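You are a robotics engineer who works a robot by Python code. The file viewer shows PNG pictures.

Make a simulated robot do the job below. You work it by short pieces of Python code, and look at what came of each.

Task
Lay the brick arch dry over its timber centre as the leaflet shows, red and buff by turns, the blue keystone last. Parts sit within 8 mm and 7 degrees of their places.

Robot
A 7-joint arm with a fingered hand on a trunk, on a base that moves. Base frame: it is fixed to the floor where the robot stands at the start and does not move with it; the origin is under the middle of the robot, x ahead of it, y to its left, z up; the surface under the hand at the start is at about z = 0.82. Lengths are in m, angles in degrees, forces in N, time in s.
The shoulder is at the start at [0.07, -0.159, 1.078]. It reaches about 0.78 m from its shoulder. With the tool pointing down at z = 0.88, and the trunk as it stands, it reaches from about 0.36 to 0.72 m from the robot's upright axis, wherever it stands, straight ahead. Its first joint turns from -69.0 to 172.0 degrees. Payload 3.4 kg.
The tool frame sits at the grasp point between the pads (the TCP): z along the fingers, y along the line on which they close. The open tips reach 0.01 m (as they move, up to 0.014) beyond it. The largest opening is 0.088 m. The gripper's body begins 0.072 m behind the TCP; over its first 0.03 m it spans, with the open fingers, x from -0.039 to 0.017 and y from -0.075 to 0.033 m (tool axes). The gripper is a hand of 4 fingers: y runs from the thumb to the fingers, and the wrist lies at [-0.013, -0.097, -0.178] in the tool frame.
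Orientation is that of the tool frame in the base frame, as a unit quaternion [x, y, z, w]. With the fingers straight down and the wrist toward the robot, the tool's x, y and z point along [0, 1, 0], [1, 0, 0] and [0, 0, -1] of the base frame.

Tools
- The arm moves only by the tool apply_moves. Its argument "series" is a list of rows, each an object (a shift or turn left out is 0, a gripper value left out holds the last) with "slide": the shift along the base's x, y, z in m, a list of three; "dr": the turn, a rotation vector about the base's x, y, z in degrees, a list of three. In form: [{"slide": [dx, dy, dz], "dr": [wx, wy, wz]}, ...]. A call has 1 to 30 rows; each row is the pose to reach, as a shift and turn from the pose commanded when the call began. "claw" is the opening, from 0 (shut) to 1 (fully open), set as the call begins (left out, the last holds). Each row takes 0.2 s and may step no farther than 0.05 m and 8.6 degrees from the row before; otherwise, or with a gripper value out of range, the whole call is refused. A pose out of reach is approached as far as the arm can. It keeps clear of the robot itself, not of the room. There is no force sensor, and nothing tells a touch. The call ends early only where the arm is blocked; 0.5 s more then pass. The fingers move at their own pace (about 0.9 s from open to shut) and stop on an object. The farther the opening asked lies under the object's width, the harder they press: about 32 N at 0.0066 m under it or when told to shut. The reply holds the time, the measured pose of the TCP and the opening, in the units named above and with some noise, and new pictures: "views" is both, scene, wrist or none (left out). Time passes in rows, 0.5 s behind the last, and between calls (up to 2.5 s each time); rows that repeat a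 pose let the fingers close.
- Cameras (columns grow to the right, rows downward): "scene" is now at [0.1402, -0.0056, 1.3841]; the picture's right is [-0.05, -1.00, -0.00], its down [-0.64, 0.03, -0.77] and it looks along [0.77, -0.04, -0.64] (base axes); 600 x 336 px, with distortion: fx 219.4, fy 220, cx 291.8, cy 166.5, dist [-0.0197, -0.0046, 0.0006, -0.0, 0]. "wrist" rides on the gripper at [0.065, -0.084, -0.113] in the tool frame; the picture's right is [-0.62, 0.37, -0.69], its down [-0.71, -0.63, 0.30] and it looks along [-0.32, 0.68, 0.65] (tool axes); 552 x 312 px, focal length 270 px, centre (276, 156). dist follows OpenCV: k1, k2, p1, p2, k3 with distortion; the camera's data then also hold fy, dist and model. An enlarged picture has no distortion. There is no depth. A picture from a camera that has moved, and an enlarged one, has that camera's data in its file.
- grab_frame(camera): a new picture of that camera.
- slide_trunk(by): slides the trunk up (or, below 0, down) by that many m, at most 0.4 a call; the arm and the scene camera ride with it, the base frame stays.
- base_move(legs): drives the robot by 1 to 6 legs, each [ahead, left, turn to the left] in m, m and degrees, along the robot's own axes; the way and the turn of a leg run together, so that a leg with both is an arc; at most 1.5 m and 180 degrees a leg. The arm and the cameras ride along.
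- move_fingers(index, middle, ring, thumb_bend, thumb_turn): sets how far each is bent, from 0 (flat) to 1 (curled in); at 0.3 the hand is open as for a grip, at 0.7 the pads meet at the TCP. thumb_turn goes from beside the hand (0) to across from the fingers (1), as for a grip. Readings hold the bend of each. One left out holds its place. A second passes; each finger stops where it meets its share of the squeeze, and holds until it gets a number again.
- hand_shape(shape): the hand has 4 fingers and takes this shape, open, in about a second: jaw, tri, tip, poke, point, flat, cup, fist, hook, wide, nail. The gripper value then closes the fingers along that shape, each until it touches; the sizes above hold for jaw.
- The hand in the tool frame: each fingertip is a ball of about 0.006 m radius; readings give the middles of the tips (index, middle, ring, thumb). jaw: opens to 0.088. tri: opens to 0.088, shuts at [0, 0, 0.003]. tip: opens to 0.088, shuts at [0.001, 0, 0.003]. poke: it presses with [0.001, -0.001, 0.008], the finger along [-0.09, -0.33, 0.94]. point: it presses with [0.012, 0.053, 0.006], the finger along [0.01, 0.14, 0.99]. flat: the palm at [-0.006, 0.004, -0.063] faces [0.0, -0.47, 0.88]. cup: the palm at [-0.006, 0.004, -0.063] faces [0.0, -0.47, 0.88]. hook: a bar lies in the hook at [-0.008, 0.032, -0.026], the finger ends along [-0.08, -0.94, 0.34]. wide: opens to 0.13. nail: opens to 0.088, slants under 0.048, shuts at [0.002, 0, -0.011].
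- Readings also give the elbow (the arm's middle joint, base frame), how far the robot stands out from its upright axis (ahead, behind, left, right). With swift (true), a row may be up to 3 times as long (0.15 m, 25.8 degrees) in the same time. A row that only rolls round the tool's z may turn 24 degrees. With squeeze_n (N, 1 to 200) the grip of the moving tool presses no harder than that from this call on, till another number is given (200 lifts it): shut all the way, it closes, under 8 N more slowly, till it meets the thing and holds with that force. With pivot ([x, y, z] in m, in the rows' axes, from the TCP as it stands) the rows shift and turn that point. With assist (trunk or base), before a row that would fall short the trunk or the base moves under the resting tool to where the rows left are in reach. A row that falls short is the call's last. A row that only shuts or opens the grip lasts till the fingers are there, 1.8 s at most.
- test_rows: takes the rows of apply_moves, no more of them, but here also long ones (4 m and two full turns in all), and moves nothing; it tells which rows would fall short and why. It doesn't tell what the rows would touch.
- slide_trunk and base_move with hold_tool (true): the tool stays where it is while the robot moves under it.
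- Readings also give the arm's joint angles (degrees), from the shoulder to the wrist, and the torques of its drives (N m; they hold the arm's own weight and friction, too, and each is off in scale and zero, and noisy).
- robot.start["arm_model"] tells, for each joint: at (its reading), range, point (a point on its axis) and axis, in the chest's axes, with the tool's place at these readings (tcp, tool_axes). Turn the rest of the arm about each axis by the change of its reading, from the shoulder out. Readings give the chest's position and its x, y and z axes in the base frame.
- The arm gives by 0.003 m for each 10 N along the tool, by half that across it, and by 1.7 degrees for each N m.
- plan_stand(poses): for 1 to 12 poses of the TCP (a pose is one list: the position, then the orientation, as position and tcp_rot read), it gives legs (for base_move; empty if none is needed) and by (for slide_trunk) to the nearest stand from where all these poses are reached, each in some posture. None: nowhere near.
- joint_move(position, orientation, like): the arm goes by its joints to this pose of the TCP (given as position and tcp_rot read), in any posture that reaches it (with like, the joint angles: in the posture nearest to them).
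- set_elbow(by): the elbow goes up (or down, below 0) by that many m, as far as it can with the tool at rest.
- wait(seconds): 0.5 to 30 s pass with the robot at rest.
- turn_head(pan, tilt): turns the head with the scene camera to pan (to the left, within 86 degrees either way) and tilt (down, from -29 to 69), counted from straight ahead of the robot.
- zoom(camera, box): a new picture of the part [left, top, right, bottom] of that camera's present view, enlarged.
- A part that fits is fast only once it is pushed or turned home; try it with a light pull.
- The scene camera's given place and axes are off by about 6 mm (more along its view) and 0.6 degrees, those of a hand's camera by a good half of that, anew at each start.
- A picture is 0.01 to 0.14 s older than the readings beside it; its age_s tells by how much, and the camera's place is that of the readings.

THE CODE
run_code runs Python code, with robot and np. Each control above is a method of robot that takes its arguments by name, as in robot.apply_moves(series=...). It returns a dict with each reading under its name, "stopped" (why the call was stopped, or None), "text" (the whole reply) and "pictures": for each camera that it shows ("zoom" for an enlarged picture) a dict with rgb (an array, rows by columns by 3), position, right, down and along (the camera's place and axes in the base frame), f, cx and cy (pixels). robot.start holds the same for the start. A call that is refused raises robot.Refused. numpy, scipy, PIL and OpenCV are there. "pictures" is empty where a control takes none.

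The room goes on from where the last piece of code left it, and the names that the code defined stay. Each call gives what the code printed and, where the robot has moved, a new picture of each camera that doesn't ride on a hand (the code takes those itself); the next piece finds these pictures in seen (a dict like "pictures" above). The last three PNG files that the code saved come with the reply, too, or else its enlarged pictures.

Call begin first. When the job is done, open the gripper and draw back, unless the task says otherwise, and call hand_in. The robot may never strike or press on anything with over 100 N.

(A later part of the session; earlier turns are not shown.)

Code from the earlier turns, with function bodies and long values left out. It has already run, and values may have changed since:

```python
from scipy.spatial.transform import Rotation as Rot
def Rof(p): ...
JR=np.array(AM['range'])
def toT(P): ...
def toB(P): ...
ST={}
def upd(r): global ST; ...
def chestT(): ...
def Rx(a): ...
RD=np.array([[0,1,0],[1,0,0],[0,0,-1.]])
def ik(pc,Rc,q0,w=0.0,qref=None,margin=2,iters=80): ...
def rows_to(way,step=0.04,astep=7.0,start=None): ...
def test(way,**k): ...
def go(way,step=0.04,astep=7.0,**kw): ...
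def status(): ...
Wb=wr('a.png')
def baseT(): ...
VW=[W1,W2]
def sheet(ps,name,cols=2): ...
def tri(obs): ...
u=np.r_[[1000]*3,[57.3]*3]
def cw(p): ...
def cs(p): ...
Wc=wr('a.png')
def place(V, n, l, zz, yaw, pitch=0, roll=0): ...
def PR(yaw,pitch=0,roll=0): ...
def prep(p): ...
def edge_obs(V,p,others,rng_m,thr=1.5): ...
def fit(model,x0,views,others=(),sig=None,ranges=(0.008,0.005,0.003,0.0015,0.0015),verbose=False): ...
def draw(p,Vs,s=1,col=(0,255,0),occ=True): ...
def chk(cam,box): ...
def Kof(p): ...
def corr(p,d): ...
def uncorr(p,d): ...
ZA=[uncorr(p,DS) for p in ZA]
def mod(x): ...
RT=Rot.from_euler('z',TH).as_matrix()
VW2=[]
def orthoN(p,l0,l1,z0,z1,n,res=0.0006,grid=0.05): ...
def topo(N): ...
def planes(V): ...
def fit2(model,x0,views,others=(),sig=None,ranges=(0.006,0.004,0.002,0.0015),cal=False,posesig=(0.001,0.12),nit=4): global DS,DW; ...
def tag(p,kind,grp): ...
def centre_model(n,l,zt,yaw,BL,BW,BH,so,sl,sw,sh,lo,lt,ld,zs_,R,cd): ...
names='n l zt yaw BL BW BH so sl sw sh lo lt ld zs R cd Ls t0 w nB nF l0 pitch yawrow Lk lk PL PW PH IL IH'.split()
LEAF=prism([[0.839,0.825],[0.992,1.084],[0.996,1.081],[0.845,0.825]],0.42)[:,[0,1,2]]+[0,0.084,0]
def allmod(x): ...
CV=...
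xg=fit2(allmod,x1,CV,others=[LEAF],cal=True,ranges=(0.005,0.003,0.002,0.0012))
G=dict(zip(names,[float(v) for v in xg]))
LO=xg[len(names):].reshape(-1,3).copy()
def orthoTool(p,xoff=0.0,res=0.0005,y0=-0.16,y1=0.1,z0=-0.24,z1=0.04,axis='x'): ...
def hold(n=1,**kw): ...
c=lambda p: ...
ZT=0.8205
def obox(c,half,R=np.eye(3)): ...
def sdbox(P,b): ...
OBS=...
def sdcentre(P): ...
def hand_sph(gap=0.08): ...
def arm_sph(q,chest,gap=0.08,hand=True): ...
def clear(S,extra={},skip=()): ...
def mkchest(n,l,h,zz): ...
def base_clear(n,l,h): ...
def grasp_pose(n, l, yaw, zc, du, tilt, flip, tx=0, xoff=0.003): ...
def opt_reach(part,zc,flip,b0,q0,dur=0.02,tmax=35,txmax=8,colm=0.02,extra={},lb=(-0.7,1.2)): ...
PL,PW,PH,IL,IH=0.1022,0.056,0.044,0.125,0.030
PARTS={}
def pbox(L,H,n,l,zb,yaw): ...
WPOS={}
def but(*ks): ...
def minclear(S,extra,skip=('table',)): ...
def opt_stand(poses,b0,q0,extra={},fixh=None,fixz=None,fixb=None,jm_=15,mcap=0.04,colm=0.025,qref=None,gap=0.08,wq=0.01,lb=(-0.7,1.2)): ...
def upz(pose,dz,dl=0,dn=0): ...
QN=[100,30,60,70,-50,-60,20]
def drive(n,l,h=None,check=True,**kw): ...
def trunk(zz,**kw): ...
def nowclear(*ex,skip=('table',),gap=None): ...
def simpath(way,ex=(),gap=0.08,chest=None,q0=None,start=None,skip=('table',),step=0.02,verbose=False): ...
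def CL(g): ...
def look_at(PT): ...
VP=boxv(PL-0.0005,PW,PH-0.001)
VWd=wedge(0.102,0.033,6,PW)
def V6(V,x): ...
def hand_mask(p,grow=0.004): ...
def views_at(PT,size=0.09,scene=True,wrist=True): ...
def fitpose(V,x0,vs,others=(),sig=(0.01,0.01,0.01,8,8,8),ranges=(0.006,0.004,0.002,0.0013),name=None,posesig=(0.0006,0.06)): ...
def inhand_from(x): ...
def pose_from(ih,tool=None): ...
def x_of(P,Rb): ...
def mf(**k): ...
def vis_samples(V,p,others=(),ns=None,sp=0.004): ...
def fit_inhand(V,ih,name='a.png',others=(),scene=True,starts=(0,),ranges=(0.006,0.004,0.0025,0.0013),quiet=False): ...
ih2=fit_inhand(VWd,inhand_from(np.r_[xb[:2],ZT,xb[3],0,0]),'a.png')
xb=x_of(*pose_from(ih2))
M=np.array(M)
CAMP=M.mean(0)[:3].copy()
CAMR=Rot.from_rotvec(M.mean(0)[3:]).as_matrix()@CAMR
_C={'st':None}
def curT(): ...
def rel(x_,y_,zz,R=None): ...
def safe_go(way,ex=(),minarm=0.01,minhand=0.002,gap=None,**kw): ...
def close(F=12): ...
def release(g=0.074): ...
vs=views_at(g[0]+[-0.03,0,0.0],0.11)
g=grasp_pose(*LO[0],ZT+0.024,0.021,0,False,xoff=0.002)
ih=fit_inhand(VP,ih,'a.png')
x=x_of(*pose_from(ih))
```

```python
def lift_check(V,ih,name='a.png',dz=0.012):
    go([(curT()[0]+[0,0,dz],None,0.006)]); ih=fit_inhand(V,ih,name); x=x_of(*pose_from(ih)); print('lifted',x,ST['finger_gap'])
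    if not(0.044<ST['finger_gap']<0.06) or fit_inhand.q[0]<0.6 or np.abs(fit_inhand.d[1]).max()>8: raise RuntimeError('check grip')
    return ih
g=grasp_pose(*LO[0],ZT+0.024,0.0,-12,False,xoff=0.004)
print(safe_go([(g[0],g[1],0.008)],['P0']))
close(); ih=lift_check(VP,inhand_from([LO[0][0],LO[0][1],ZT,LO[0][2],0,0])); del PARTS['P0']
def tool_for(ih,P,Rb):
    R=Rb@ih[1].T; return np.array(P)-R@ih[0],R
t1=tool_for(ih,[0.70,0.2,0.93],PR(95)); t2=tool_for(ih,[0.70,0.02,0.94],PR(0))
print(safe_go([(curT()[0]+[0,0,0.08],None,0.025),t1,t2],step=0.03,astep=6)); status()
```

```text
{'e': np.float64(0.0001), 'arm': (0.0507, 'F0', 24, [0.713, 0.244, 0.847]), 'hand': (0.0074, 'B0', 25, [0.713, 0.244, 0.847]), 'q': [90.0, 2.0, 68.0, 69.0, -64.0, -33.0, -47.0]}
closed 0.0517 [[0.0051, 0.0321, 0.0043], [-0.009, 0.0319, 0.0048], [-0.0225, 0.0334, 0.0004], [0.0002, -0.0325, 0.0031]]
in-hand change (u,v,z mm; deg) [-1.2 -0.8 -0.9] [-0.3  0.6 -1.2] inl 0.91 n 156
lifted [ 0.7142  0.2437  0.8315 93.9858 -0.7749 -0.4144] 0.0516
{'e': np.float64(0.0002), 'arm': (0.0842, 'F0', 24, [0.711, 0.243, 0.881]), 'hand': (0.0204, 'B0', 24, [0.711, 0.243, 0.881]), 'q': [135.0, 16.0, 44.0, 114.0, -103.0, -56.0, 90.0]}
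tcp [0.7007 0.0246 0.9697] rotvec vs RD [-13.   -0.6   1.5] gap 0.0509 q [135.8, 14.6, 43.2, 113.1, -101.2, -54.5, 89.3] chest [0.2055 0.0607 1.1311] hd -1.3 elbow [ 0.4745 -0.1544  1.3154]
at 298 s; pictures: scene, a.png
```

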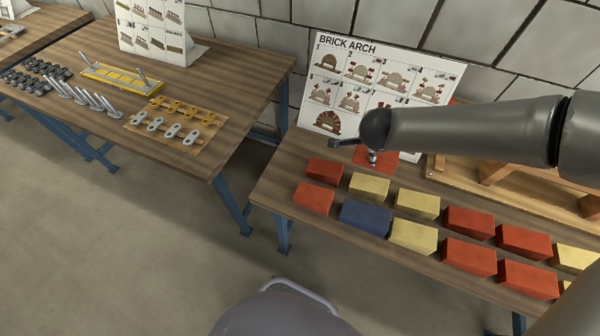

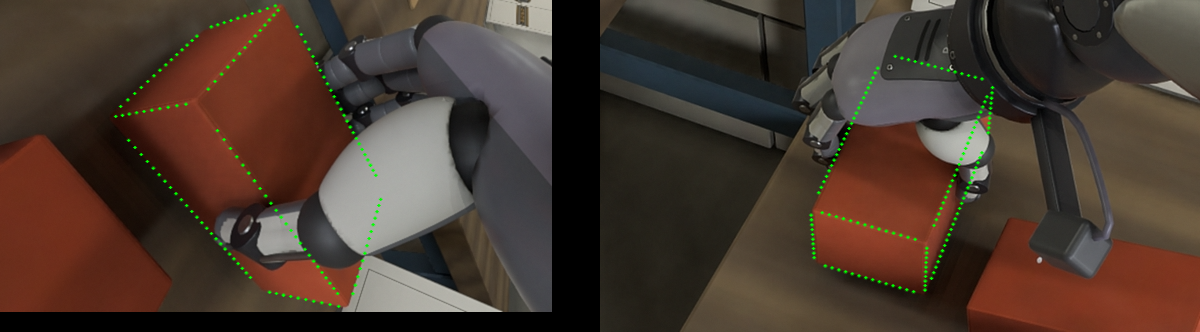

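```python
print(drive(0.23,-0.20,0)); look_at([0.86,-0.25,0.88]); ih=fit_inhand(VP,ih,None,starts=(0,-8,8))
NC,LC=G['n'],G['l']
xg2=xg.copy(); CM=centre_model(*xg[:17])
print(safe_go([tool_for(ih,[0.78,LC+0.216,0.93],PR(0)),tool_for(ih,[NC,LC+0.216,0.90],PR(0)),tool_for(ih,[NC,LC+0.2125,0.865],PR(0))],step=0.02)); status()
ih=fit_inhand(VP,ih,None,others=CM); x=x_of(*pose_from(ih)); print(x-[NC,LC,0,0,0,0])
vs=views_at([NC,LC+0.215,0.86],0.12)
def show(vs,Vs,name,s=1): sheet([draw(cw(p) if p['kind']==0 else cs(p),Vs,s=s) for p in vs],name,cols=2 if s==1 else 1)
show(vs,CM+[V6(VP,x)],'a.png',s=2)
```

```text
[ 0.2311 -0.1922  0.2332]
in-hand change (u,v,z mm; deg) [ 0.7  0.7 -1. ] [0.1 0.8 0.8] inl 0.98 n 153
{'e': np.float64(0.0), 'arm': (0.046, 'centre', 23, [0.861, -0.248, 0.895]), 'hand': (0.0275, 'centre', 20, [0.861, -0.248, 0.895]), 'q': [114.0, 9.0, 38.0, 77.0, -99.0, -45.0, 72.0]}
tcp [ 0.8635 -0.2476  0.8939] rotvec vs RD [-13.5  -0.4   0.5] gap 0.0509 q [113.4, 9.0, 38.3, 76.2, -99.1, -45.2, 71.4] chest [ 0.2317 -0.1919  1.1306] hd 0.2 elbow [ 0.5639 -0.374   1.2221]
in-hand change (u,v,z mm; deg) [-0.9 -0.6  0.8] [-0.1  0.6 -0. ] inl 0.92 n 159
[ 0.0015  0.2138  0.8648  0.0614 -0.6037 -0.0258]
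at 304 s; pictures: scene, a.png
```

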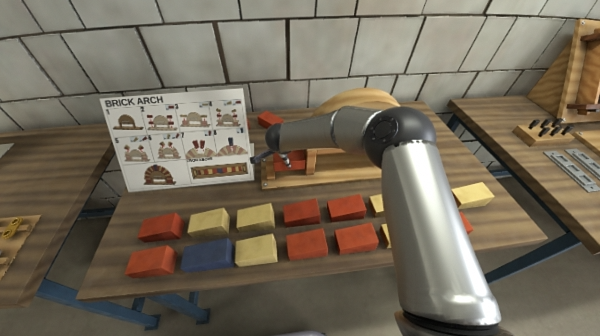

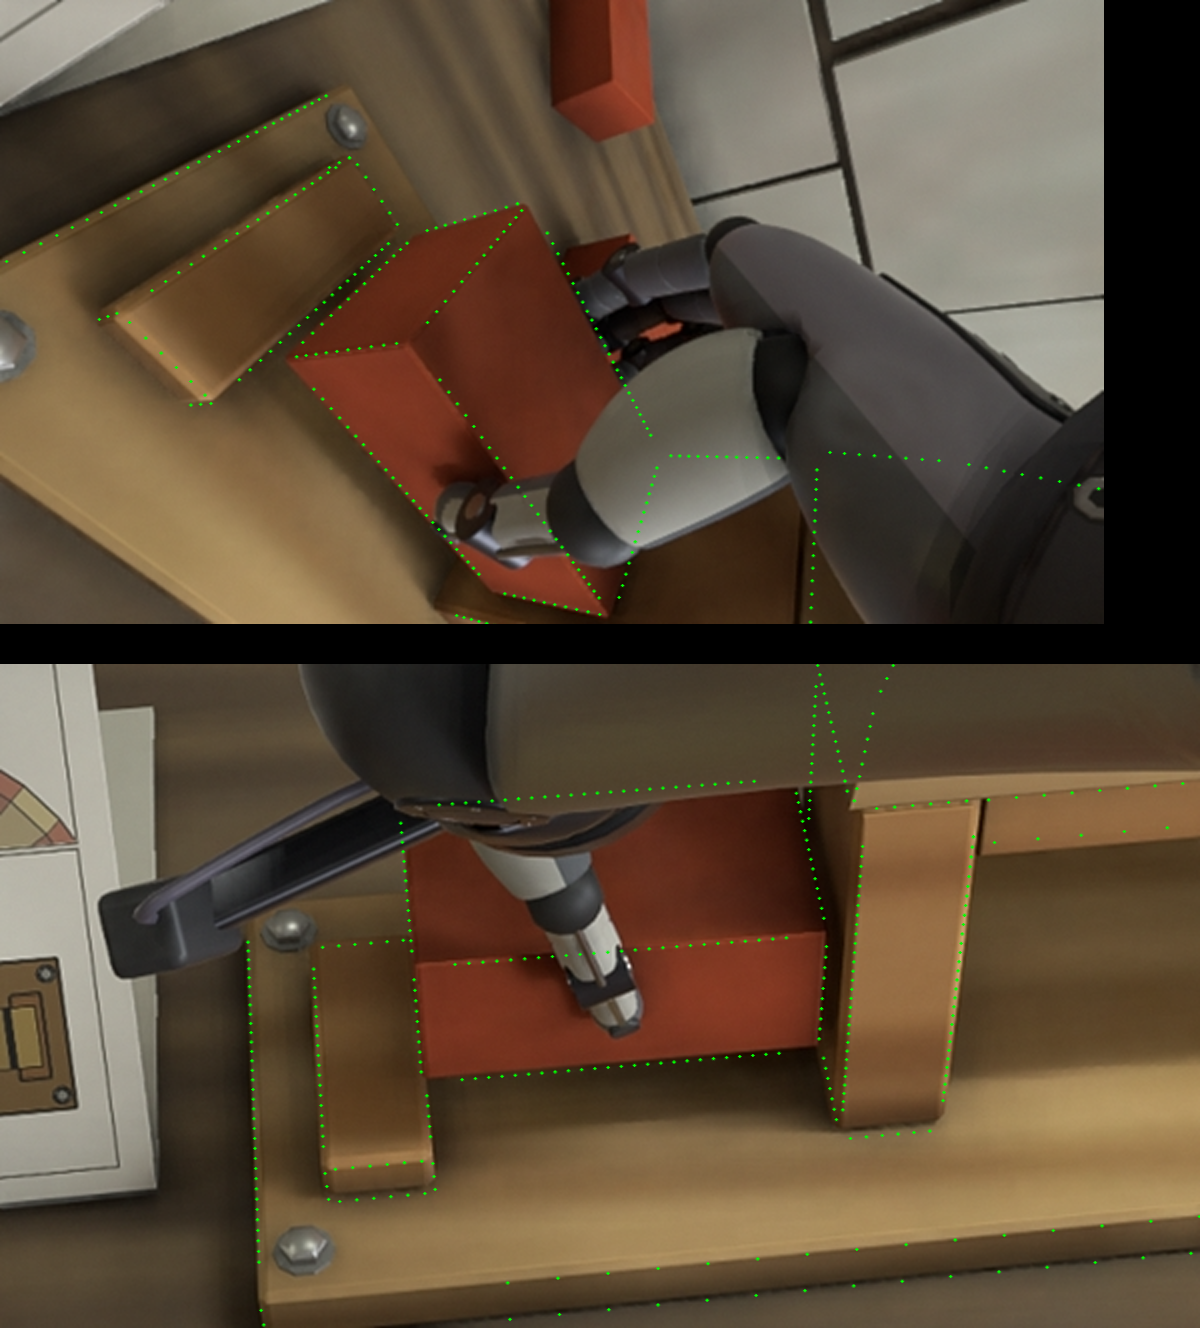

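```python
extra=[dict(p,grp=50+p['kind']) for p in vs]
x1=xg[:17].copy(); x1[6]=0.0195; x1[10]=0.011; x1[2]=0.8203
allv=CV+extra
blk=[LEAF]
ev=[p for p in CV if True]
xc=fit2(lambda x:centre_model(*x),x1,ev,others=blk+allmod(xg)[6:],ranges=(0.003,0.002,0.0013),posesig=(0.0005,0.05)); print({k:round(float(v),4) for k,v in zip(names,xc)},fit2.inl)
xc2=fit2(lambda x:centre_model(*x),xc,allv,others=blk,ranges=(0.002,0.0013),posesig=(0.0005,0.05)); print({k:round(float(v),4) for k,v in zip(names,xc2)},fit2.inl)
print('leg foot',tri([(cs(vs[1]),(839/2,(1126-664)/2)),(cs(ZA[5]),(973-600,927-664))]))
print('stop foot',tri([(cs(vs[1]),(329/2,(1192-664)/2)),(cs(ZA[5]),(770-600,933-664))]))
show(vs,centre_model(*xc2)+[V6(VP,x)],'a.png',s=2)
```

```text
{'n': 0.8629, 'l': -0.4645, 'zt': 0.8204, 'yaw': 0.0771, 'BL': 0.6198, 'BW': 0.14, 'BH': 0.0157, 'so': 0.2637, 'sl': 0.0278, 'sw': 0.0779, 'sh': 0.0134, 'lo': 0.1571, 'lt': 0.0263, 'ld': 0.0673, 'zs': 0.9562, 'R': 0.1604, 'cd': 0.0681} 0.561375
{'n': 0.8629, 'l': -0.4644, 'zt': 0.8203, 'yaw': 0.0795, 'BL': 0.6201, 'BW': 0.14, 'BH': 0.0157, 'so': 0.2638, 'sl': 0.0281, 'sw': 0.0779, 'sh': 0.0134, 'lo': 0.1571, 'lt': 0.0265, 'ld': 0.0673, 'zs': 0.9562, 'R': 0.1604, 'cd': 0.0681} 0.562537618875647
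leg foot (array([ 0.8226, -0.3071,  0.8494]), [3.2, 2.5])
stop foot (array([ 0.8177, -0.1741,  0.8474]), [0.1, 0.1])
at 304 s; pictures: a.png
```

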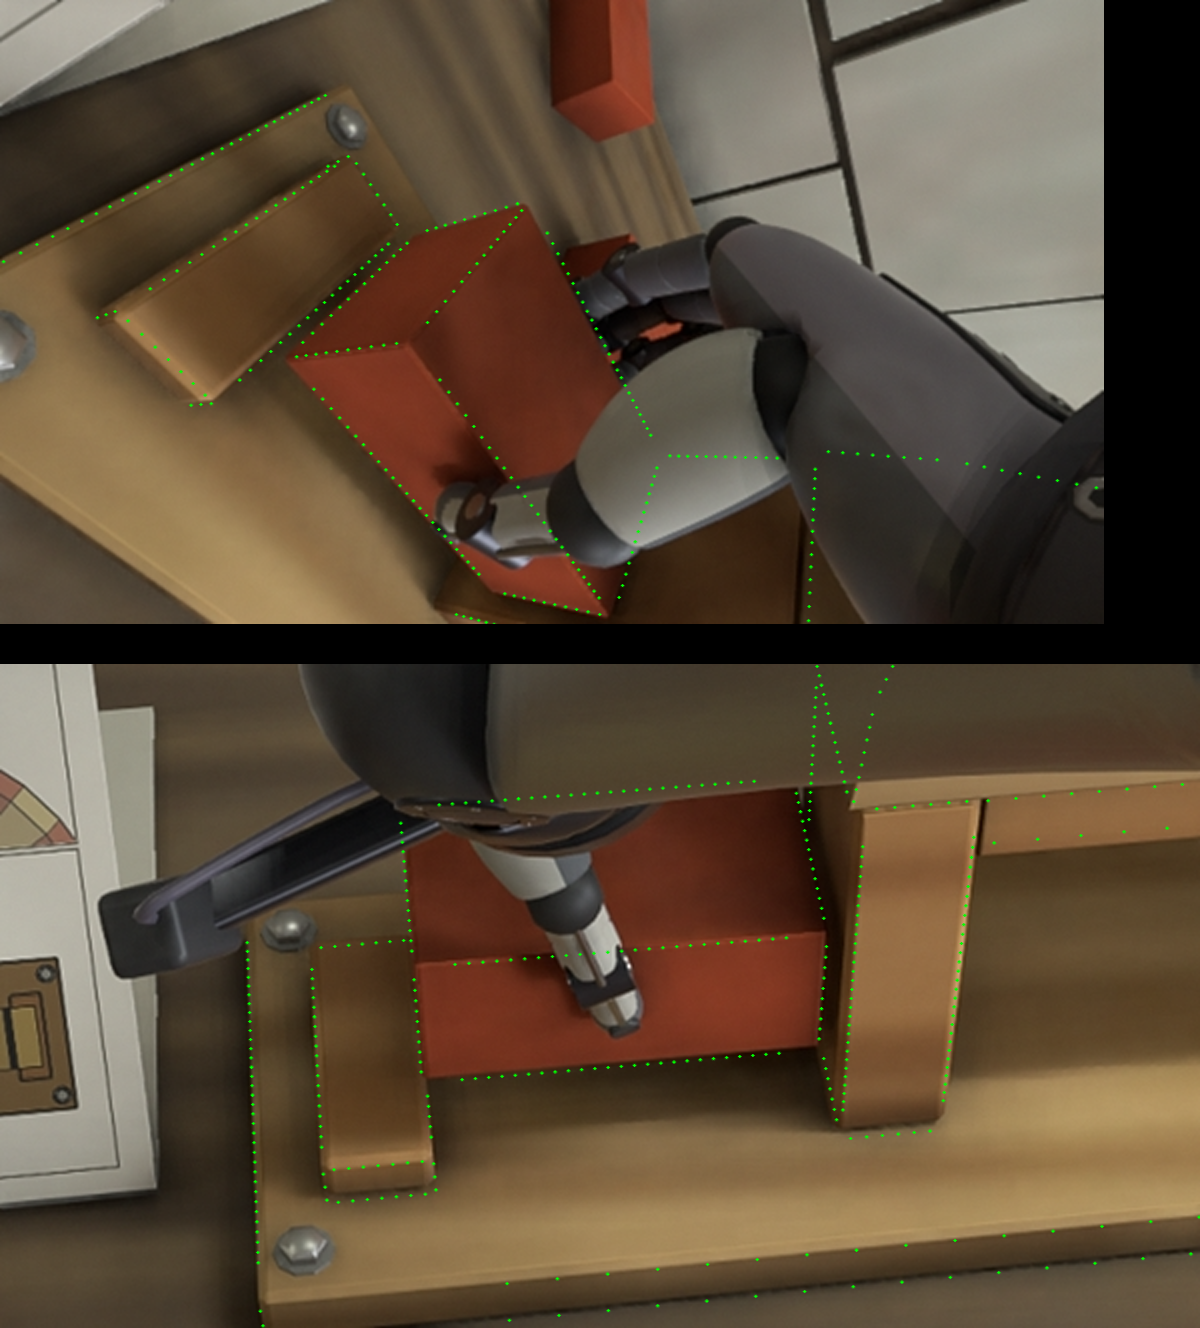

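```python
def bx(ih): return x_of(*pose_from(ih))
off=0.2108
for zb in (0.855,0.846,0.842,0.840,0.838,0.836):
    t=tool_for(ih,[NC,LC+off,zb],PR(0.07)); go([(t[0],t[1],0.006)])
    ih=fit_inhand(VP,ih,None,others=CM,quiet=True); print(zb,bx(ih)-[NC,LC,0,0,0,0],ST['joint torques'],(fit_inhand.d[0]*1000).round(1))
```

```text
0.855 [-0.0014  0.2105  0.8563  0.3861  0.2221 -0.1022] [15.93, 1.62, 2.75, -5.4, -0.52, -0.41, -0.04] [ 0.1 -0.2  0.6]
0.846 [ 0.0001  0.2103  0.8469  0.2185 -0.1137  0.5948] [15.78, 1.99, 3.02, -5.59, -0.49, -0.52, 0.0] [ 0.1  0.1 -0.6]
0.842 [-0.0022  0.2101  0.8401 -0.0286  0.0451 -2.8956] [17.28, 0.03, 3.44, -4.76, -0.57, -0.14, 0.16] [ 0.3  0.1 -0.4]
0.84 [ 0.001   0.2122  0.8388 -0.1715 -0.8141  0.8384] [16.85, 0.31, 3.2, -5.05, -0.55, -0.11, 0.15] [ 0.5  0.4 -1.3]
0.838 [0.0008 0.2105 0.8402 0.0436 0.9732 1.3346] [16.08, 0.08, 3.36, -5.12, -0.47, -0.46, 0.09] [-0.3 -0.1  1. ]
0.836 [-0.0004  0.2092  0.839   0.0553  0.1605 -0.0534] [13.07, 0.42, 3.31, -3.07, 0.03, -0.18, 0.11] [-0.6 -0.2  1.6]
at 310 s; pictures: scene, 486_zoom.png, 490_zoom.png, 492_zoom.png
```

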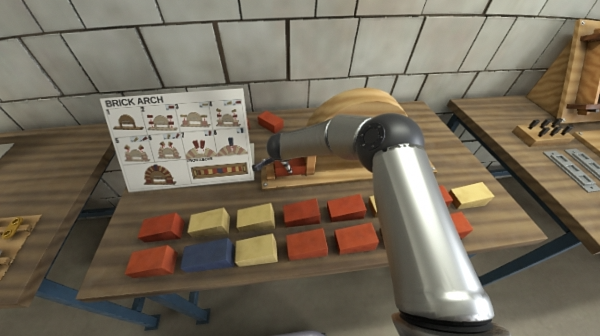

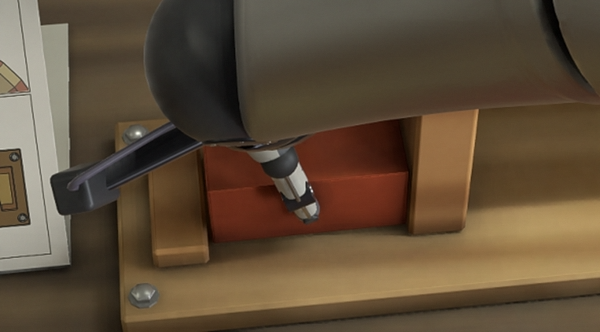

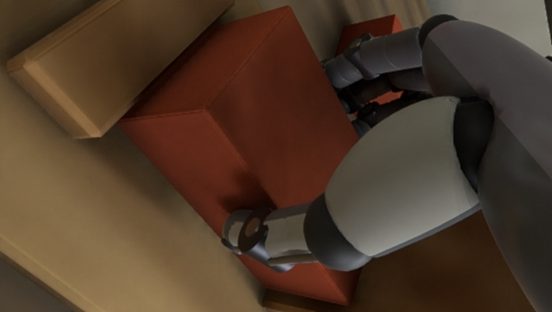

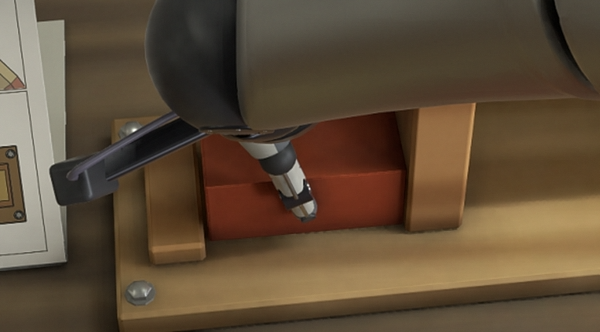

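```python
def nudge(d,step=0.006,dr=(0,0,0),**kw):
    d=np.array(d,float); n=max(1,int(np.ceil(np.linalg.norm(d)/step-1e-6)))
    return upd(robot.apply_moves(series=[{'slide':[float(v) for v in toB(d*i/n)],'dr':[float(v) for v in toB(np.array(dr,float)*i/n)]} for i in range(1,n+1)],**kw))
ZB=0.839
release(0.076); print(ST['fingertips'])
x=bx(ih); nudge([0,0.006,0.06],0.015)
vs=views_at([NC,LC+0.215,0.87],0.10)
x=fitpose(VP,[x[0],x[1],ZB,x[3],0,0],vs,others=CM,sig=(0.005,0.005,0.003,3,1,1),name='a.png'); print(x-[NC,LC,0,0,0,0],fit2.inl)
LAID={'LP0':(VP,x)}; PARTS['LP0']=pbox(PL,PH,x[0],x[1],x[2],x[3])
```

```text
[[0.0049, 0.0434, 0.0026], [-0.0095, 0.044, 0.0034], [-0.0238, 0.0441, 0.0002], [-0.0017, -0.0451, 0.0029]]
[ 0.0006  0.2103  0.8378  0.1017  0.1286 -0.0137] 0.9485981308411215
at 313 s; pictures: scene, a.png
```

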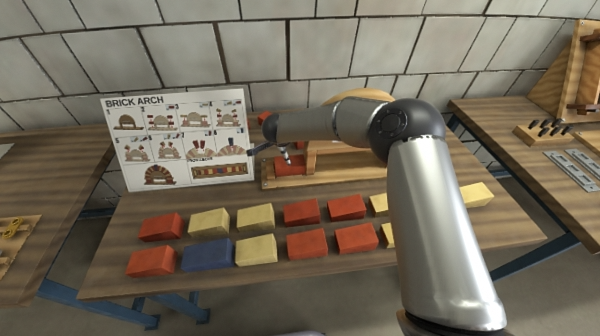

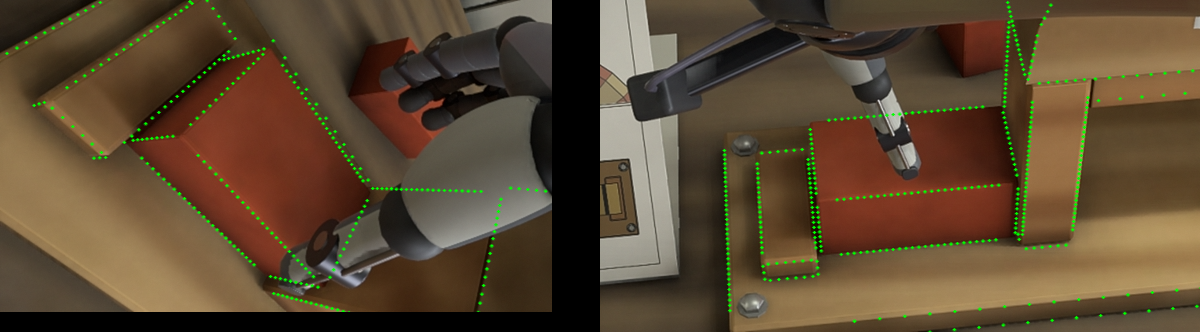

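```python
OBS['board']=obox([G['n'],G['l'],0.83],[0.07,0.31,0.009])
for tilt,du,tx in [(-40,-0.008,4),(-35,-0.01,6),(-30,-0.01,8),(-25,-0.035,3)]:
    g=grasp_pose(*LO[3],ZT+0.025,du,tilt,False,tx); o=opt_stand([g,upz(g,0.08)],(0.33,-0.12,0,1.15),QN,but('P3'),fixh=0); S=arm_sph(o['Q'][0],mkchest(*o['b'])); print(tilt,du,tx,o['ok'],o['b'],o['m'],o['Q'].tolist(),minclear(S,but('P3')),{k:round(v.min(),3) for k,v in clear(S,but('P3')).items() if v.min()<0.035})
```

```text
-40 -0.008 4 True [ 0.289 -0.112  0.     1.06 ] -0.0079 [[101.0, 11.0, 36.0, 44.0, -97.0, -44.0, 26.0], [110.0, 13.0, 39.0, 47.0, -93.0, -49.0, 18.0]] (-0.0094, 'LP0', 24) {'table': np.float64(0.008), 'legs': np.float64(0.024), 'board': np.float64(0.027), 'LP0': np.float64(-0.009), 'centre': np.float64(0.017)}
-35 -0.01 6 True [ 0.3   -0.107  0.     1.06 ] 0.0071 [[103.0, 14.0, 38.0, 47.0, -93.0, -44.0, 23.0], [111.0, 15.0, 42.0, 48.0, -88.0, -51.0, 15.0]] (0.0068, 'LP0', 24) {'table': np.float64(0.01), 'legs': np.float64(0.027), 'board': np.float64(0.03), 'LP0': np.float64(0.007), 'centre': np.float64(0.013)}
-30 -0.01 8 True [ 0.311 -0.053  0.     1.08 ] 0.0222 [[103.0, 19.0, 33.0, 46.0, -80.0, -39.0, 13.0], [111.0, 21.0, 36.0, 48.0, -78.0, -46.0, 7.0]] (0.0218, 'centre', 15) {'table': np.float64(0.009), 'legs': np.float64(0.031), 'board': np.float64(0.029), 'LP0': np.float64(0.022), 'centre': np.float64(0.022)}
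-25 -0.035 3 True [ 0.292 -0.073  0.     1.067] 0.0169 [[103.0, 19.0, 41.0, 47.0, -83.0, -38.0, 15.0], [110.0, 20.0, 44.0, 48.0, -80.0, -45.0, 9.0]] (0.0201, 'centre', 14) {'table': np.float64(0.016), 'legs': np.float64(0.028), 'board': np.float64(0.025), 'LP0': np.float64(0.027), 'centre': np.float64(0.02)}
at 313 s; pictures: none, as the robot has not moved
```

```python
gp=dict(zc=ZT+0.024,du=-0.008,tilt=-30,flip=False,tx=7,xoff=0.003)
g=grasp_pose(*LO[3],**gp)
safe_go([(np.array([0.80,-0.26,1.02]),Rx(-20)@RD)])
print(drive(0.31,-0.075,0)); trunk(1.10,hold_tool=True); status()
way=[([0.93,-0.22,1.02],Rx(-25)@RD),upz(g,0.12,0.06),upz(g,0.05,0.025)]
print(test(way+[g])); print(simpath(way+[g],['P3'],0.076))
```

```text
[ 0.3103 -0.075   0.2332]
tcp [ 0.8758 -0.1462  1.019 ] rotvec vs RD [-19.7  -0.1  -0.1] gap 0.0776 q [137.7, 15.5, 43.1, 93.7, -87.4, -60.6, 62.5] chest [ 0.3097 -0.0746  1.1   ] hd 0.2 elbow [ 0.5818 -0.2914  1.2873]
every row is in reach
fingertips at the last pose, as now bent (base frame): [[1.101, -0.075, 0.836], [1.106, -0.086, 0.842], [1.111, -0.095, 0.852], [1.022, -0.114, 0.848]]
{'e': np.float64(0.0002), 'arm': (0.0146, 'centre', 13, [1.013, -0.328, 0.846]), 'hand': (0.0266, 'leaf', 13, [0.887, -0.161, 1.019]), 'q': [100.0, 19.0, 38.0, 46.0, -89.0, -39.0, 19.0]}
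at 317 s; pictures: scene
```

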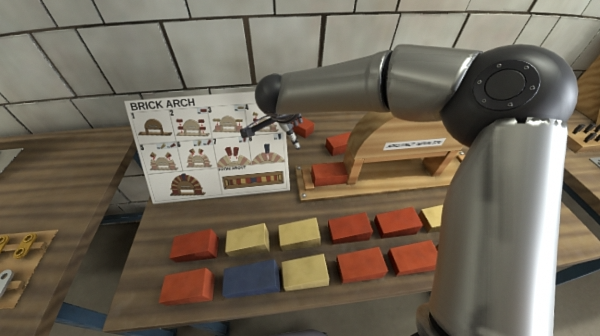

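```python
HELD=None   # (V, ih)
def held_sph(tool=None):
    if HELD is None: return np.zeros((0,4))
    P,Rb=pose_from(HELD[1],tool); V=HELD[0]@Rb.T+P; E=topo(4)[1]
    pts=np.vstack([V[E[:,0]]*(1-t)+V[E[:,1]]*t for t in np.linspace(0,1,5)]); return np.c_[pts,np.zeros(len(pts))]
_drive=drive
def drive(n,l,h=None,minc=0.025,**kw):
    b=baseT(); h=b[2] if h is None else h; zc=chestT()[0][2]
    if not kw.get('hold_tool'):
        c0=chestT(); S0_=np.vstack([arm_sph(ST['joint angles'],c0,ST['finger_gap']),held_sph()]); L=(S0_[:,:3]-c0[0])@c0[1]; worst=(1,)
        for bb in [(b[0]+(n-b[0])*t,b[1]+(l-b[1])*t,b[2]) for t in np.linspace(0,1,25)]+[(n,l,b[2]+(h-b[2])*t) for t in np.linspace(0,1,10)]:
            ch=mkchest(*bb,zc); m=minclear(np.c_[L@ch[1].T+ch[0],S0_[:,3]],but(),())
            if m[0]<worst[0]: worst=m+(np.round(bb,3),)
        if worst[0]<minc: raise RuntimeError('drive: arm too near %s'%(worst,))
    return _drive(n,l,h,**kw)
print(safe_go(way,['P3'],step=0.03)); status(); print(nowclear('P3')); look_at(g[0]+[-0.05,0,0.05])
vs=views_at([LO[3][0],LO[3][1],ZT+0.02],0.11)
x=fitpose(VP,[LO[3][0],LO[3][1],ZT,LO[3][2],0,0],vs,others=CM,sig=(0.01,0.01,0.001,5,0.01,0.01),name='a.png'); print(x,LO[3],fit2.inl,fit2.n)
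print(simpath([g],['P3'],0.076))
```

```text
{'e': np.float64(0.0002), 'arm': (0.0378, 'leaf', 24, [1.013, -0.277, 0.948]), 'hand': (0.0263, 'leaf', 13, [0.887, -0.161, 1.019]), 'q': [106.0, 18.0, 39.0, 50.0, -87.0, -44.0, 19.0]}
tcp [ 1.0129 -0.301   0.8942] rotvec vs RD [-30.5   3.3  11.3] gap 0.0776 q [105.9, 17.1, 38.5, 49.4, -86.4, -44.2, 18.7] chest [ 0.31   -0.0749  1.0995] hd 0.2 elbow [ 0.6476 -0.2981  1.1536]
((0.0447, 'leaf', 24), (0.0642, 'P2', 13))
[ 1.0146 -0.3398  0.8199 13.2324  0.     -0.    ] [ 1.0152 -0.34   13.5665] 0.9560439560439561 182
{'e': np.float64(0.0), 'arm': (0.0149, 'centre', 14, [1.013, -0.328, 0.846]), 'hand': (0.032, 'board', 24, [1.013, -0.328, 0.846]), 'q': [100.0, 19.0, 37.0, 47.0, -88.0, -39.0, 19.0]}
at 321 s; pictures: scene, a.png
```

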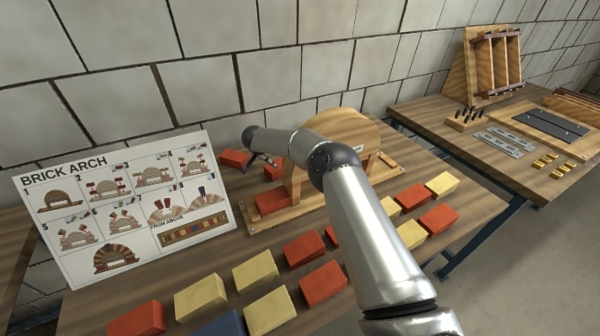

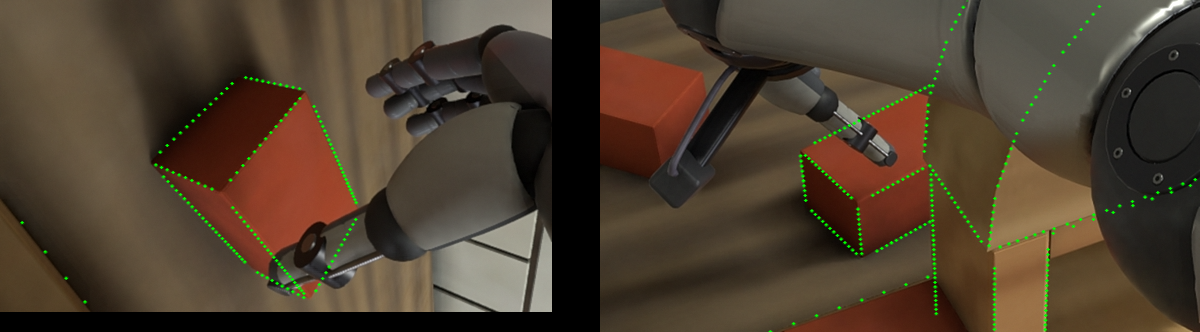

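```python
LO[3]=x[[0,1,3]]; g=grasp_pose(*LO[3],**gp); ax=-g[1][:,2]
print(safe_go([(g[0]+0.04*ax,g[1],0.015),(g[0],g[1],0.01)],['P3'])); print(nowclear('P3'))
close(); ih=lift_check(VP,inhand_from([LO[3][0],LO[3][1],ZT,LO[3][2],0,0])); del PARTS['P3']; HELD=(VP,ih)
```

```text
{'e': np.float64(0.0001), 'arm': (0.0156, 'centre', 13, [1.012, -0.328, 0.846]), 'hand': (0.0307, 'board', 24, [1.012, -0.328, 0.846]), 'q': [100.0, 19.0, 37.0, 47.0, -88.0, -39.0, 20.0]}
((0.0144, 'centre', 14), (0.0321, 'board', 24))
closed 0.0506 [[0.0047, 0.0314, 0.0034], [-0.0092, 0.0317, 0.0032], [-0.0232, 0.0311, 0.0002], [0.0004, -0.0346, 0.0017]]
in-hand change (u,v,z mm; deg) [ 0.2 -0.4 -2.1] [ 0.2  3.7 -2.2] inl 0.99 n 117
lifted [ 1.0145 -0.3378  0.8309 11.0092 -3.7495  0.108 ] 0.0505
at 326 s; pictures: scene, a.png
```

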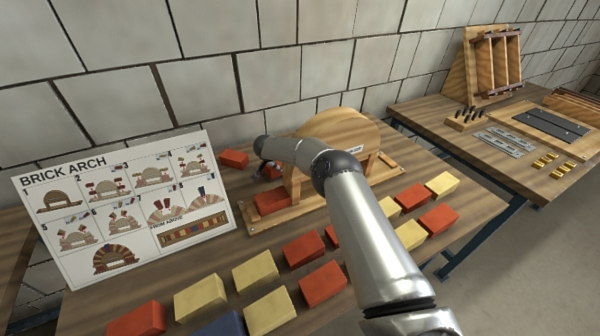

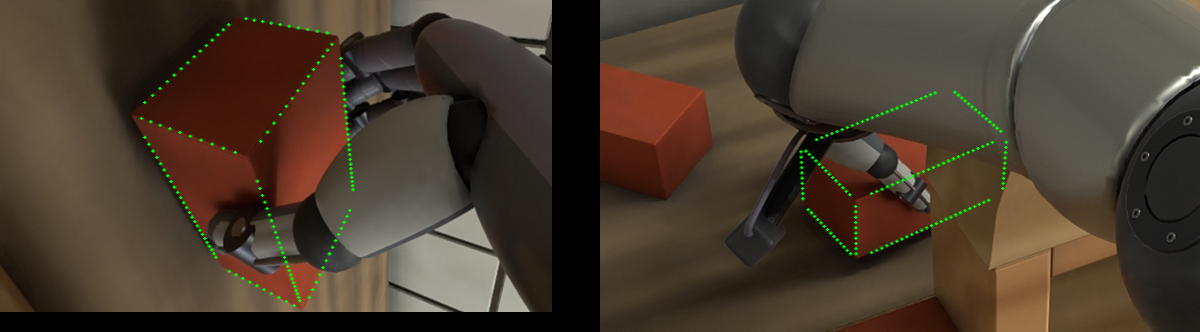

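```python
def simpath(way,ex=(),gap=0.08,chest=None,q0=None,start=None,skip=('table',),step=0.015):
    chest=chestT() if chest is None else chest; q=np.array(ST['joint angles'] if q0 is None else q0,float); worst=[(1,),(1,),(1,)]; emax=0; E=but(*ex); jm_=999
    for p,R in rows_to([(w[0],w[1] if len(w)>1 else None) for w in way],step,6,start):
        q,e=ik(chest[1].T@(p-chest[0]),chest[1].T@R,q); emax=max(emax,e); S=arm_sph(q,chest,gap); jm_=min(jm_,np.minimum(q-JR[:,0],JR[:,1]-q).min())
        for i,s in enumerate((S[:26],S[26:],held_sph((p,R)))):
            if len(s)==0: continue
            m=minclear(s,E,skip)
            if m[0]<worst[i][0]: worst[i]=m+(p.round(3).tolist(),)
    return dict(e=round(float(emax),4),jm=round(jm_),arm=worst[0],hand=worst[1],held=worst[2],q=q.round(0).tolist())
way=[tool_for(ih,[1.01,-0.31,0.90],PR(10,-8)),tool_for(ih,[0.97,-0.25,0.925],PR(0,-18)),tool_for(ih,[NC,LC+0.226,0.925],PR(0,-15)),tool_for(ih,[NC,LC+0.216,0.905],PR(0))]
print(test(way)); print(simpath(way,[],0.056))
```

```text
every row is in reach
fingertips at the last pose, as now bent (base frame): [[0.923, -0.032, 0.924], [0.926, -0.043, 0.932], [0.929, -0.053, 0.942], [0.862, -0.047, 0.933]]
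{'e': 0.0, 'jm': 33, 'arm': (0.0261, 'centre', 21, [1.013, -0.324, 0.872]), 'hand': (0.0357, 'LP0', 12, [0.863, -0.237, 0.932]), 'held': (-0.001, 'centre', 2, [0.917, -0.241, 0.954]), 'q': [133.0, 15.0, 30.0, 99.0, -96.0, -59.0, 63.0]}
at 326 s; pictures: scene
```

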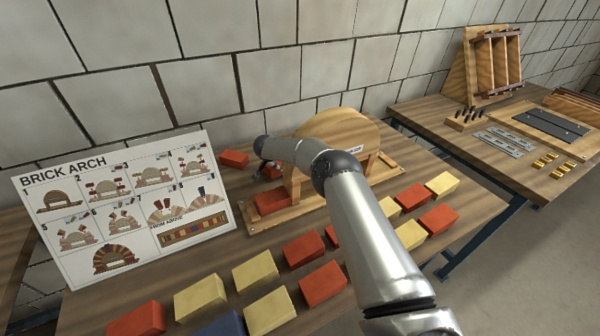

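```python
def safe_go(way,ex=(),minarm=0.01,minhand=0.002,minheld=0.002,gap=None,**kw):
    t=test(way)
    if not t.startswith('every'): raise RuntimeError(t[:400])
    s=simpath(way,ex,ST['finger_gap'] if gap is None else gap)
    if s['arm'][0]<minarm or s['hand'][0]<minhand or s['held'][0]<minheld: raise RuntimeError('tight %s'%s)
    ok=go(way,**kw)
    if not ok: raise RuntimeError('move fell short')
    return s
way=[tool_for(ih,[1.01,-0.31,0.90],PR(10,-8)),tool_for(ih,[0.98,-0.232,0.925],PR(0,-18)),tool_for(ih,[NC,LC+0.24,0.925],PR(0,-15)),tool_for(ih,[NC,LC+0.222,0.905],PR(0))]
print(safe_go(way,step=0.02,astep=5)); look_at([NC,LC+0.21,0.9])
def laidV(): return [V6(V,x) for V,x in LAID.values()]
ih=fit_inhand(VP,ih,'a.png',others=CM+laidV(),starts=(0,-8,8)); HELD=(VP,ih); print(bx(ih)-[NC,LC,0,0,0,0])
```

```text
{'e': 0.0, 'jm': 34, 'arm': (0.0261, 'centre', 21, [1.013, -0.324, 0.872]), 'hand': (0.0357, 'LP0', 12, [0.863, -0.231, 0.932]), 'held': (0.011, 'centre', 2, [0.863, -0.231, 0.932]), 'q': [133.0, 14.0, 30.0, 99.0, -96.0, -58.0, 64.0]}
in-hand change (u,v,z mm; deg) [-0.1 -0.2 -0. ] [-1.4  2.   0.2] inl 0.99 n 180
[-0.0015  0.2228  0.9057  0.1219 -1.699  -1.6209]
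at 331 s; pictures: scene, a.png
```

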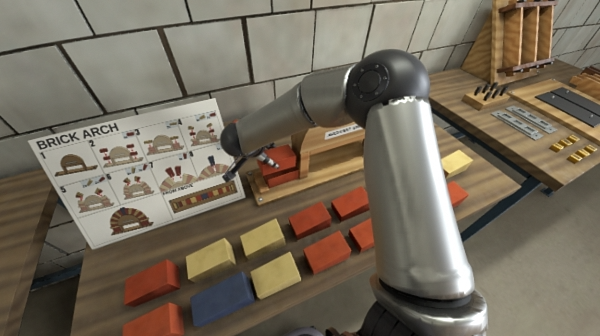

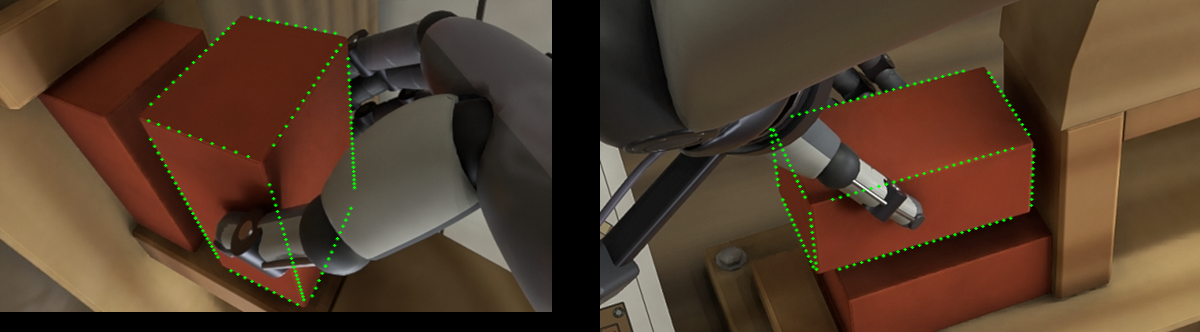

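```python
def err(ih,V,Pt,Rt):
    P,Rb=pose_from(ih); c=V.mean(0); return (P+Rb@c)-(np.array(Pt)+Rt@c),Rot.from_matrix(Rb@Rt.T).as_rotvec(degrees=True)
def align(V,ih,Pt,Rt,tol=0.0012,atol=1.2,it=3,name=None):
    global HELD
    for i in range(it):
        t=tool_for(ih,Pt,Rt); go([(t[0],t[1],0.008)],astep=3)
        ih=fit_inhand(V,ih,name,others=CM+laidV(),quiet=True); HELD=(V,ih); e,ea=err(ih,V,Pt,Rt); print(' align',(e*1000).round(1),ea.round(1),'inl %.2f n %d'%fit_inhand.q)
        if np.abs(e).max()<tol and np.abs(ea).max()<atol: break
    return ih,e
def touch(V,ih,Pt,Rt,press=0.0015,dirn=(0,0,-1),name=None):
    global HELD
    e,ea=err(ih,V,Pt,Rt); tq=np.array(ST['joint torques']); nudge(-e+press*np.array(dirn),0.003)
    ih=fit_inhand(V,ih,name,others=CM+laidV(),quiet=True); HELD=(V,ih); e,ea=err(ih,V,Pt,Rt); print(' touch',(e*1000).round(1),ea.round(1),'dtq',(np.array(ST['joint torques'])-tq).round(1),'inl %.2f n %d'%fit_inhand.q)
    return ih,e
def fit_part(V,P,Rb,name=None,size=0.09,others=None,vs=None,sig=np.r_[[0.004]*3,[3]*3],ranges=(0.005,0.003,0.002,0.0013)):
    c=V.mean(0); C=P+Rb@c; vs=views_at(C,size) if vs is None else vs
    def mod(x): return (V-c)@(Rb@Rot.from_rotvec(np.radians(x[3:])).as_matrix()).T+C+Rb@x[:3]
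    oth=CM+laidV() if others is None else others
    x=fit2(mod,np.zeros(6),vs,others=oth,sig=sig,ranges=ranges,posesig=(0.0005,0.05))
    R2=Rb@Rot.from_rotvec(np.radians(x[3:])).as_matrix(); P2=C+Rb@x[:3]-R2@c
    if name: sheet([draw(p_,[mod(x)]+oth) for p_ in fit2.cams],name)
    return P2,R2
def let_go(key,V,ih,Pt,Rt,back=0.06,gap=0.076,name='a.png',side=None):
    global HELD
    P,Rb=pose_from(ih); release(gap); HELD=None
    nudge(-curT()[1][:,2]*back if side is None else side,0.012)
    P,Rb=fit_part(V,P,Rb,name); c=V.mean(0); e=(P+Rb@c)-(np.array(Pt)+Rt@c); ea=Rot.from_matrix(Rb@Rt.T).as_rotvec(degrees=True)
    print(key,'laid: err mm',(e*1000).round(1),'deg',ea.round(1),'inl %.2f n %d'%(fit2.inl,fit2.n))
    LAID[key]=(V,x_of(P,Rb)); lo,hi=V.min(0),V.max(0); PARTS[key]=obox(P+Rb@((lo+hi)/2),(hi-lo)/2,Rb)
Pt=np.array([NC,LC+0.211,0.8825]); Rt=PR(0.07)
ih,e=align(VP,ih,Pt+[0,0.0005,0.006],Rt)
ih,e=touch(VP,ih,Pt,Rt,name='b.png')
```

```text
align [-0.6 -0.4  0.1] [ 0.3 -0.3 -0. ] inl 0.76 n 165
 touch [ 0.4 -1.5  0. ] [-0.2  1.2  0.1] dtq [-1.8 -0.  -0.2  2.1  0.7  0.1 -0. ] inl 0.82 n 164
at 333 s; pictures: scene, b.png
```

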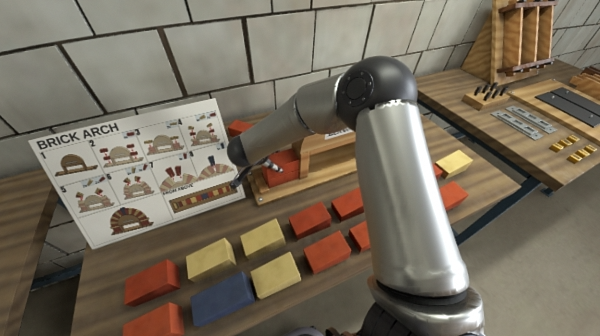

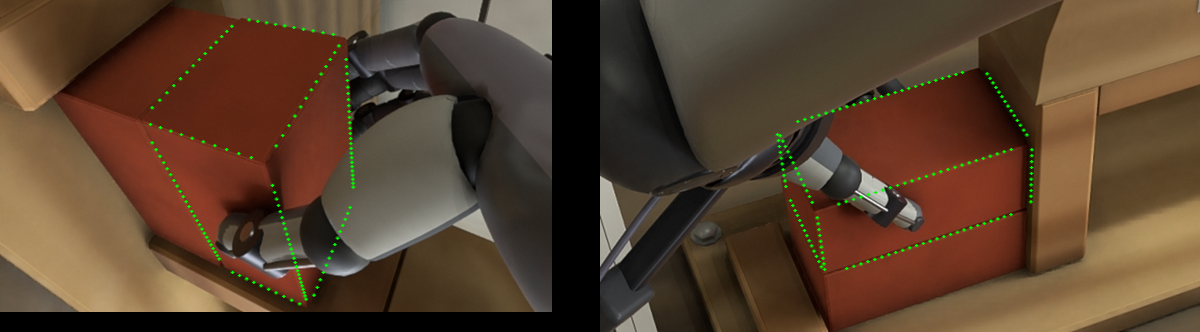

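```python
let_go('LP1',VP,ih,Pt,Rt,side=[0,0.015,0.055])
for nm,i,tilt,tx in [('P2',2,20,0),('P2',2,28,0),('P1',1,32,0),('P1',1,38,0)]:
    g=grasp_pose(*LO[i],ZT+0.025,0.003,tilt,False,tx); ex=but(nm,'P2'); o=opt_stand([g,upz(g,0.08)],(0.46,-0.15,0,1.15),QN,ex,fixh=0); S=arm_sph(o['Q'][0],mkchest(*o['b'])); print(nm,tilt,o['ok'],o['b'],o['m'],o['Q'].tolist(),{k:(round(float(v.min()),3),int(v.argmin())) for k,v in clear(S,ex).items() if v.min()<0.04})
```

```text
LP1 laid: err mm [ 1.2 -0.4 -0.4] deg [0.1 0.5 0.2] inl 0.87 n 262
P2 20 True [ 0.384 -0.059  0.     1.06 ] 0.0234 [[95.0, 4.0, 38.0, 25.0, -72.0, -44.0, 83.0], [104.0, 5.0, 40.0, 27.0, -70.0, -51.0, 79.0]] {'leaf': (0.032, 17), 'table': (0.011, 46)}
P2 28 True [ 0.368 -0.056  0.     1.06 ] 0.0332 [[94.0, 6.0, 38.0, 25.0, -71.0, -36.0, 86.0], [103.0, 8.0, 40.0, 29.0, -69.0, -43.0, 82.0]] {'table': (0.01, 46)}
P1 32 True [ 0.493 -0.055  0.     1.14 ] 0.0274 [[88.0, 20.0, 57.0, 52.0, -23.0, -26.0, -15.0], [100.0, 23.0, 54.0, 60.0, -27.0, -29.0, -5.0]] {'gus1': (0.029, 24), 'table': (0.005, 46), 'centre': (0.026, 4)}
P1 38 True [ 0.479 -0.058  0.     1.144] 0.0343 [[83.0, 14.0, 57.0, 37.0, -7.0, -35.0, -27.0], [96.0, 19.0, 54.0, 50.0, -11.0, -34.0, -16.0]] {'gus1': (0.037, 24), 'table': (0.004, 46), 'centre': (0.035, 4)}
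at 336 s; pictures: scene, a.png
```

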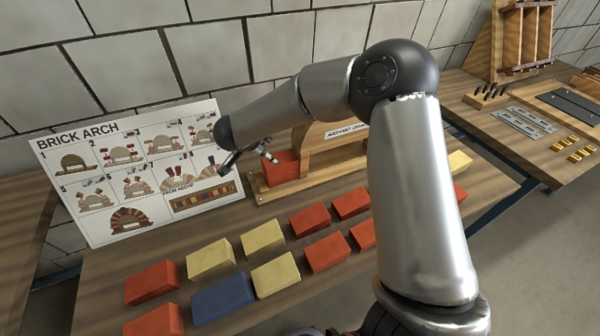

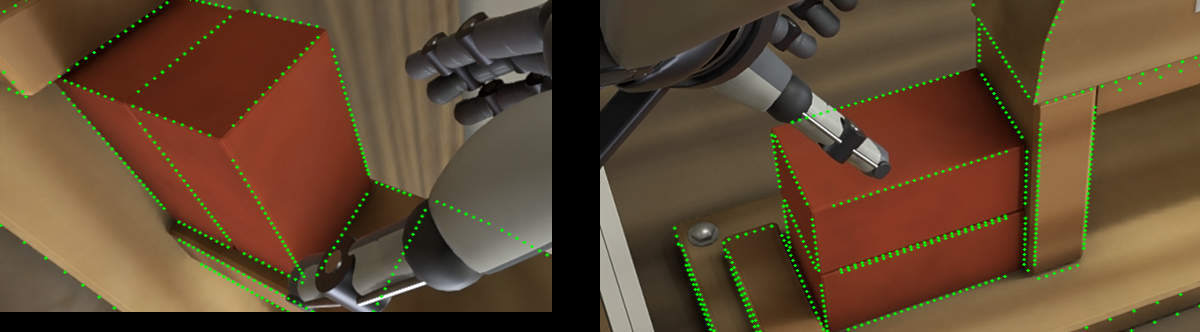

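```python
safe_go([([0.80,-0.22,1.05],Rx(-10)@RD),([0.82,-0.25,1.24],RD)])
trunk(1.17); print(drive(0.45,-0.08,0)); status()
gp=dict(zc=ZT+0.026,du=0.002,tilt=26,flip=False,tx=0,xoff=0.004)
g=grasp_pose(*LO[2],**gp); ax=-g[1][:,2]
way=[([1.08,-0.24,1.15],g[1]),(g[0]+[-0.01,-0.02,0.15],g[1]),(g[0]+0.06*ax,g[1])]
print(test(way+[g])); print(simpath(way+[g],['P2'],0.076))
```

```text
[ 0.4525 -0.0815  0.1164]
tcp [ 0.961 -0.258  1.31 ] rotvec vs RD [-0.  -0.1 -0.1] gap 0.0744 q [156.8, 40.4, 53.0, 82.7, -65.4, -77.7, 32.6] chest [ 0.4525 -0.0815  1.1716] hd 0.1 elbow [ 0.6275 -0.401   1.3745]
every row is in reach
fingertips at the last pose, as now bent (base frame): [[1.198, 0.037, 0.85], [1.19, 0.027, 0.844], [1.182, 0.014, 0.84], [1.122, 0.084, 0.849]]
{'e': 0.0001, 'jm': 14, 'arm': (0.0412, 'leaf', 20, [1.132, -0.21, 0.878]), 'hand': (0.0529, 'P1', 24, [1.141, -0.201, 0.851]), 'held': (1,), 'q': [99.0, 12.0, 31.0, 63.0, -114.0, -33.0, 140.0]}
at 342 s; pictures: scene
```

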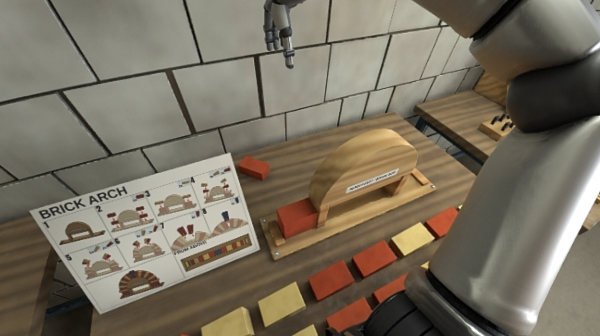

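```python
def step_go(way,ex=(),seg=0.08,aseg=20,step=0.025,astep=5,verbose=False,**kw):
    pts=rows_to([(w[0],w[1] if len(w)>1 else None) for w in way],seg,aseg); worst=(1,)
    for p,R in pts:
        s=safe_go([(p,R)],ex,step=step,astep=astep,**kw); m=nowclear(*ex)[0]
        if verbose: print(p.round(3),m,np.round(ST['joint angles']))
        if m[0]<worst[0]: worst=m
    print('least arm clearance on the way',worst)
def refit_loose(V,n,l,yaw,name='a.png',scene=True,others=None):
    vs=views_at([n,l,ZT+0.02],0.11,scene=scene)
    x=fitpose(V,[n,l,ZT,yaw,0,0],vs,others=CM+laidV()+[LEAF] if others is None else others,sig=(0.01,0.01,0.001,5,0.01,0.01),name=name); print('refit d',(x[:4]-[n,l,ZT,yaw]).round(4),'inl %.2f n %d'%(fit2.inl,fit2.n)); return x[[0,1,3]]
step_go(way,['P2']); status(); look_at(g[0])
LO[2]=refit_loose(VP,*LO[2])
```

```text
least arm clearance on the way (0.0425, 'leaf', 20)
tcp [ 1.1216 -0.2175  0.9063] rotvec vs RD [ 24.3 -11.  -46.3] gap 0.0744 q [110.5, 17.9, 29.7, 77.8, -116.3, -35.5, 141.7] chest [ 0.4535 -0.0797  1.1727] hd 0.1 elbow [ 0.7845 -0.3098  1.2423]
refit d [ 0.0003 -0.0006 -0.0003 -0.34  ] inl 0.93 n 187
at 353 s; pictures: scene, a.png
```

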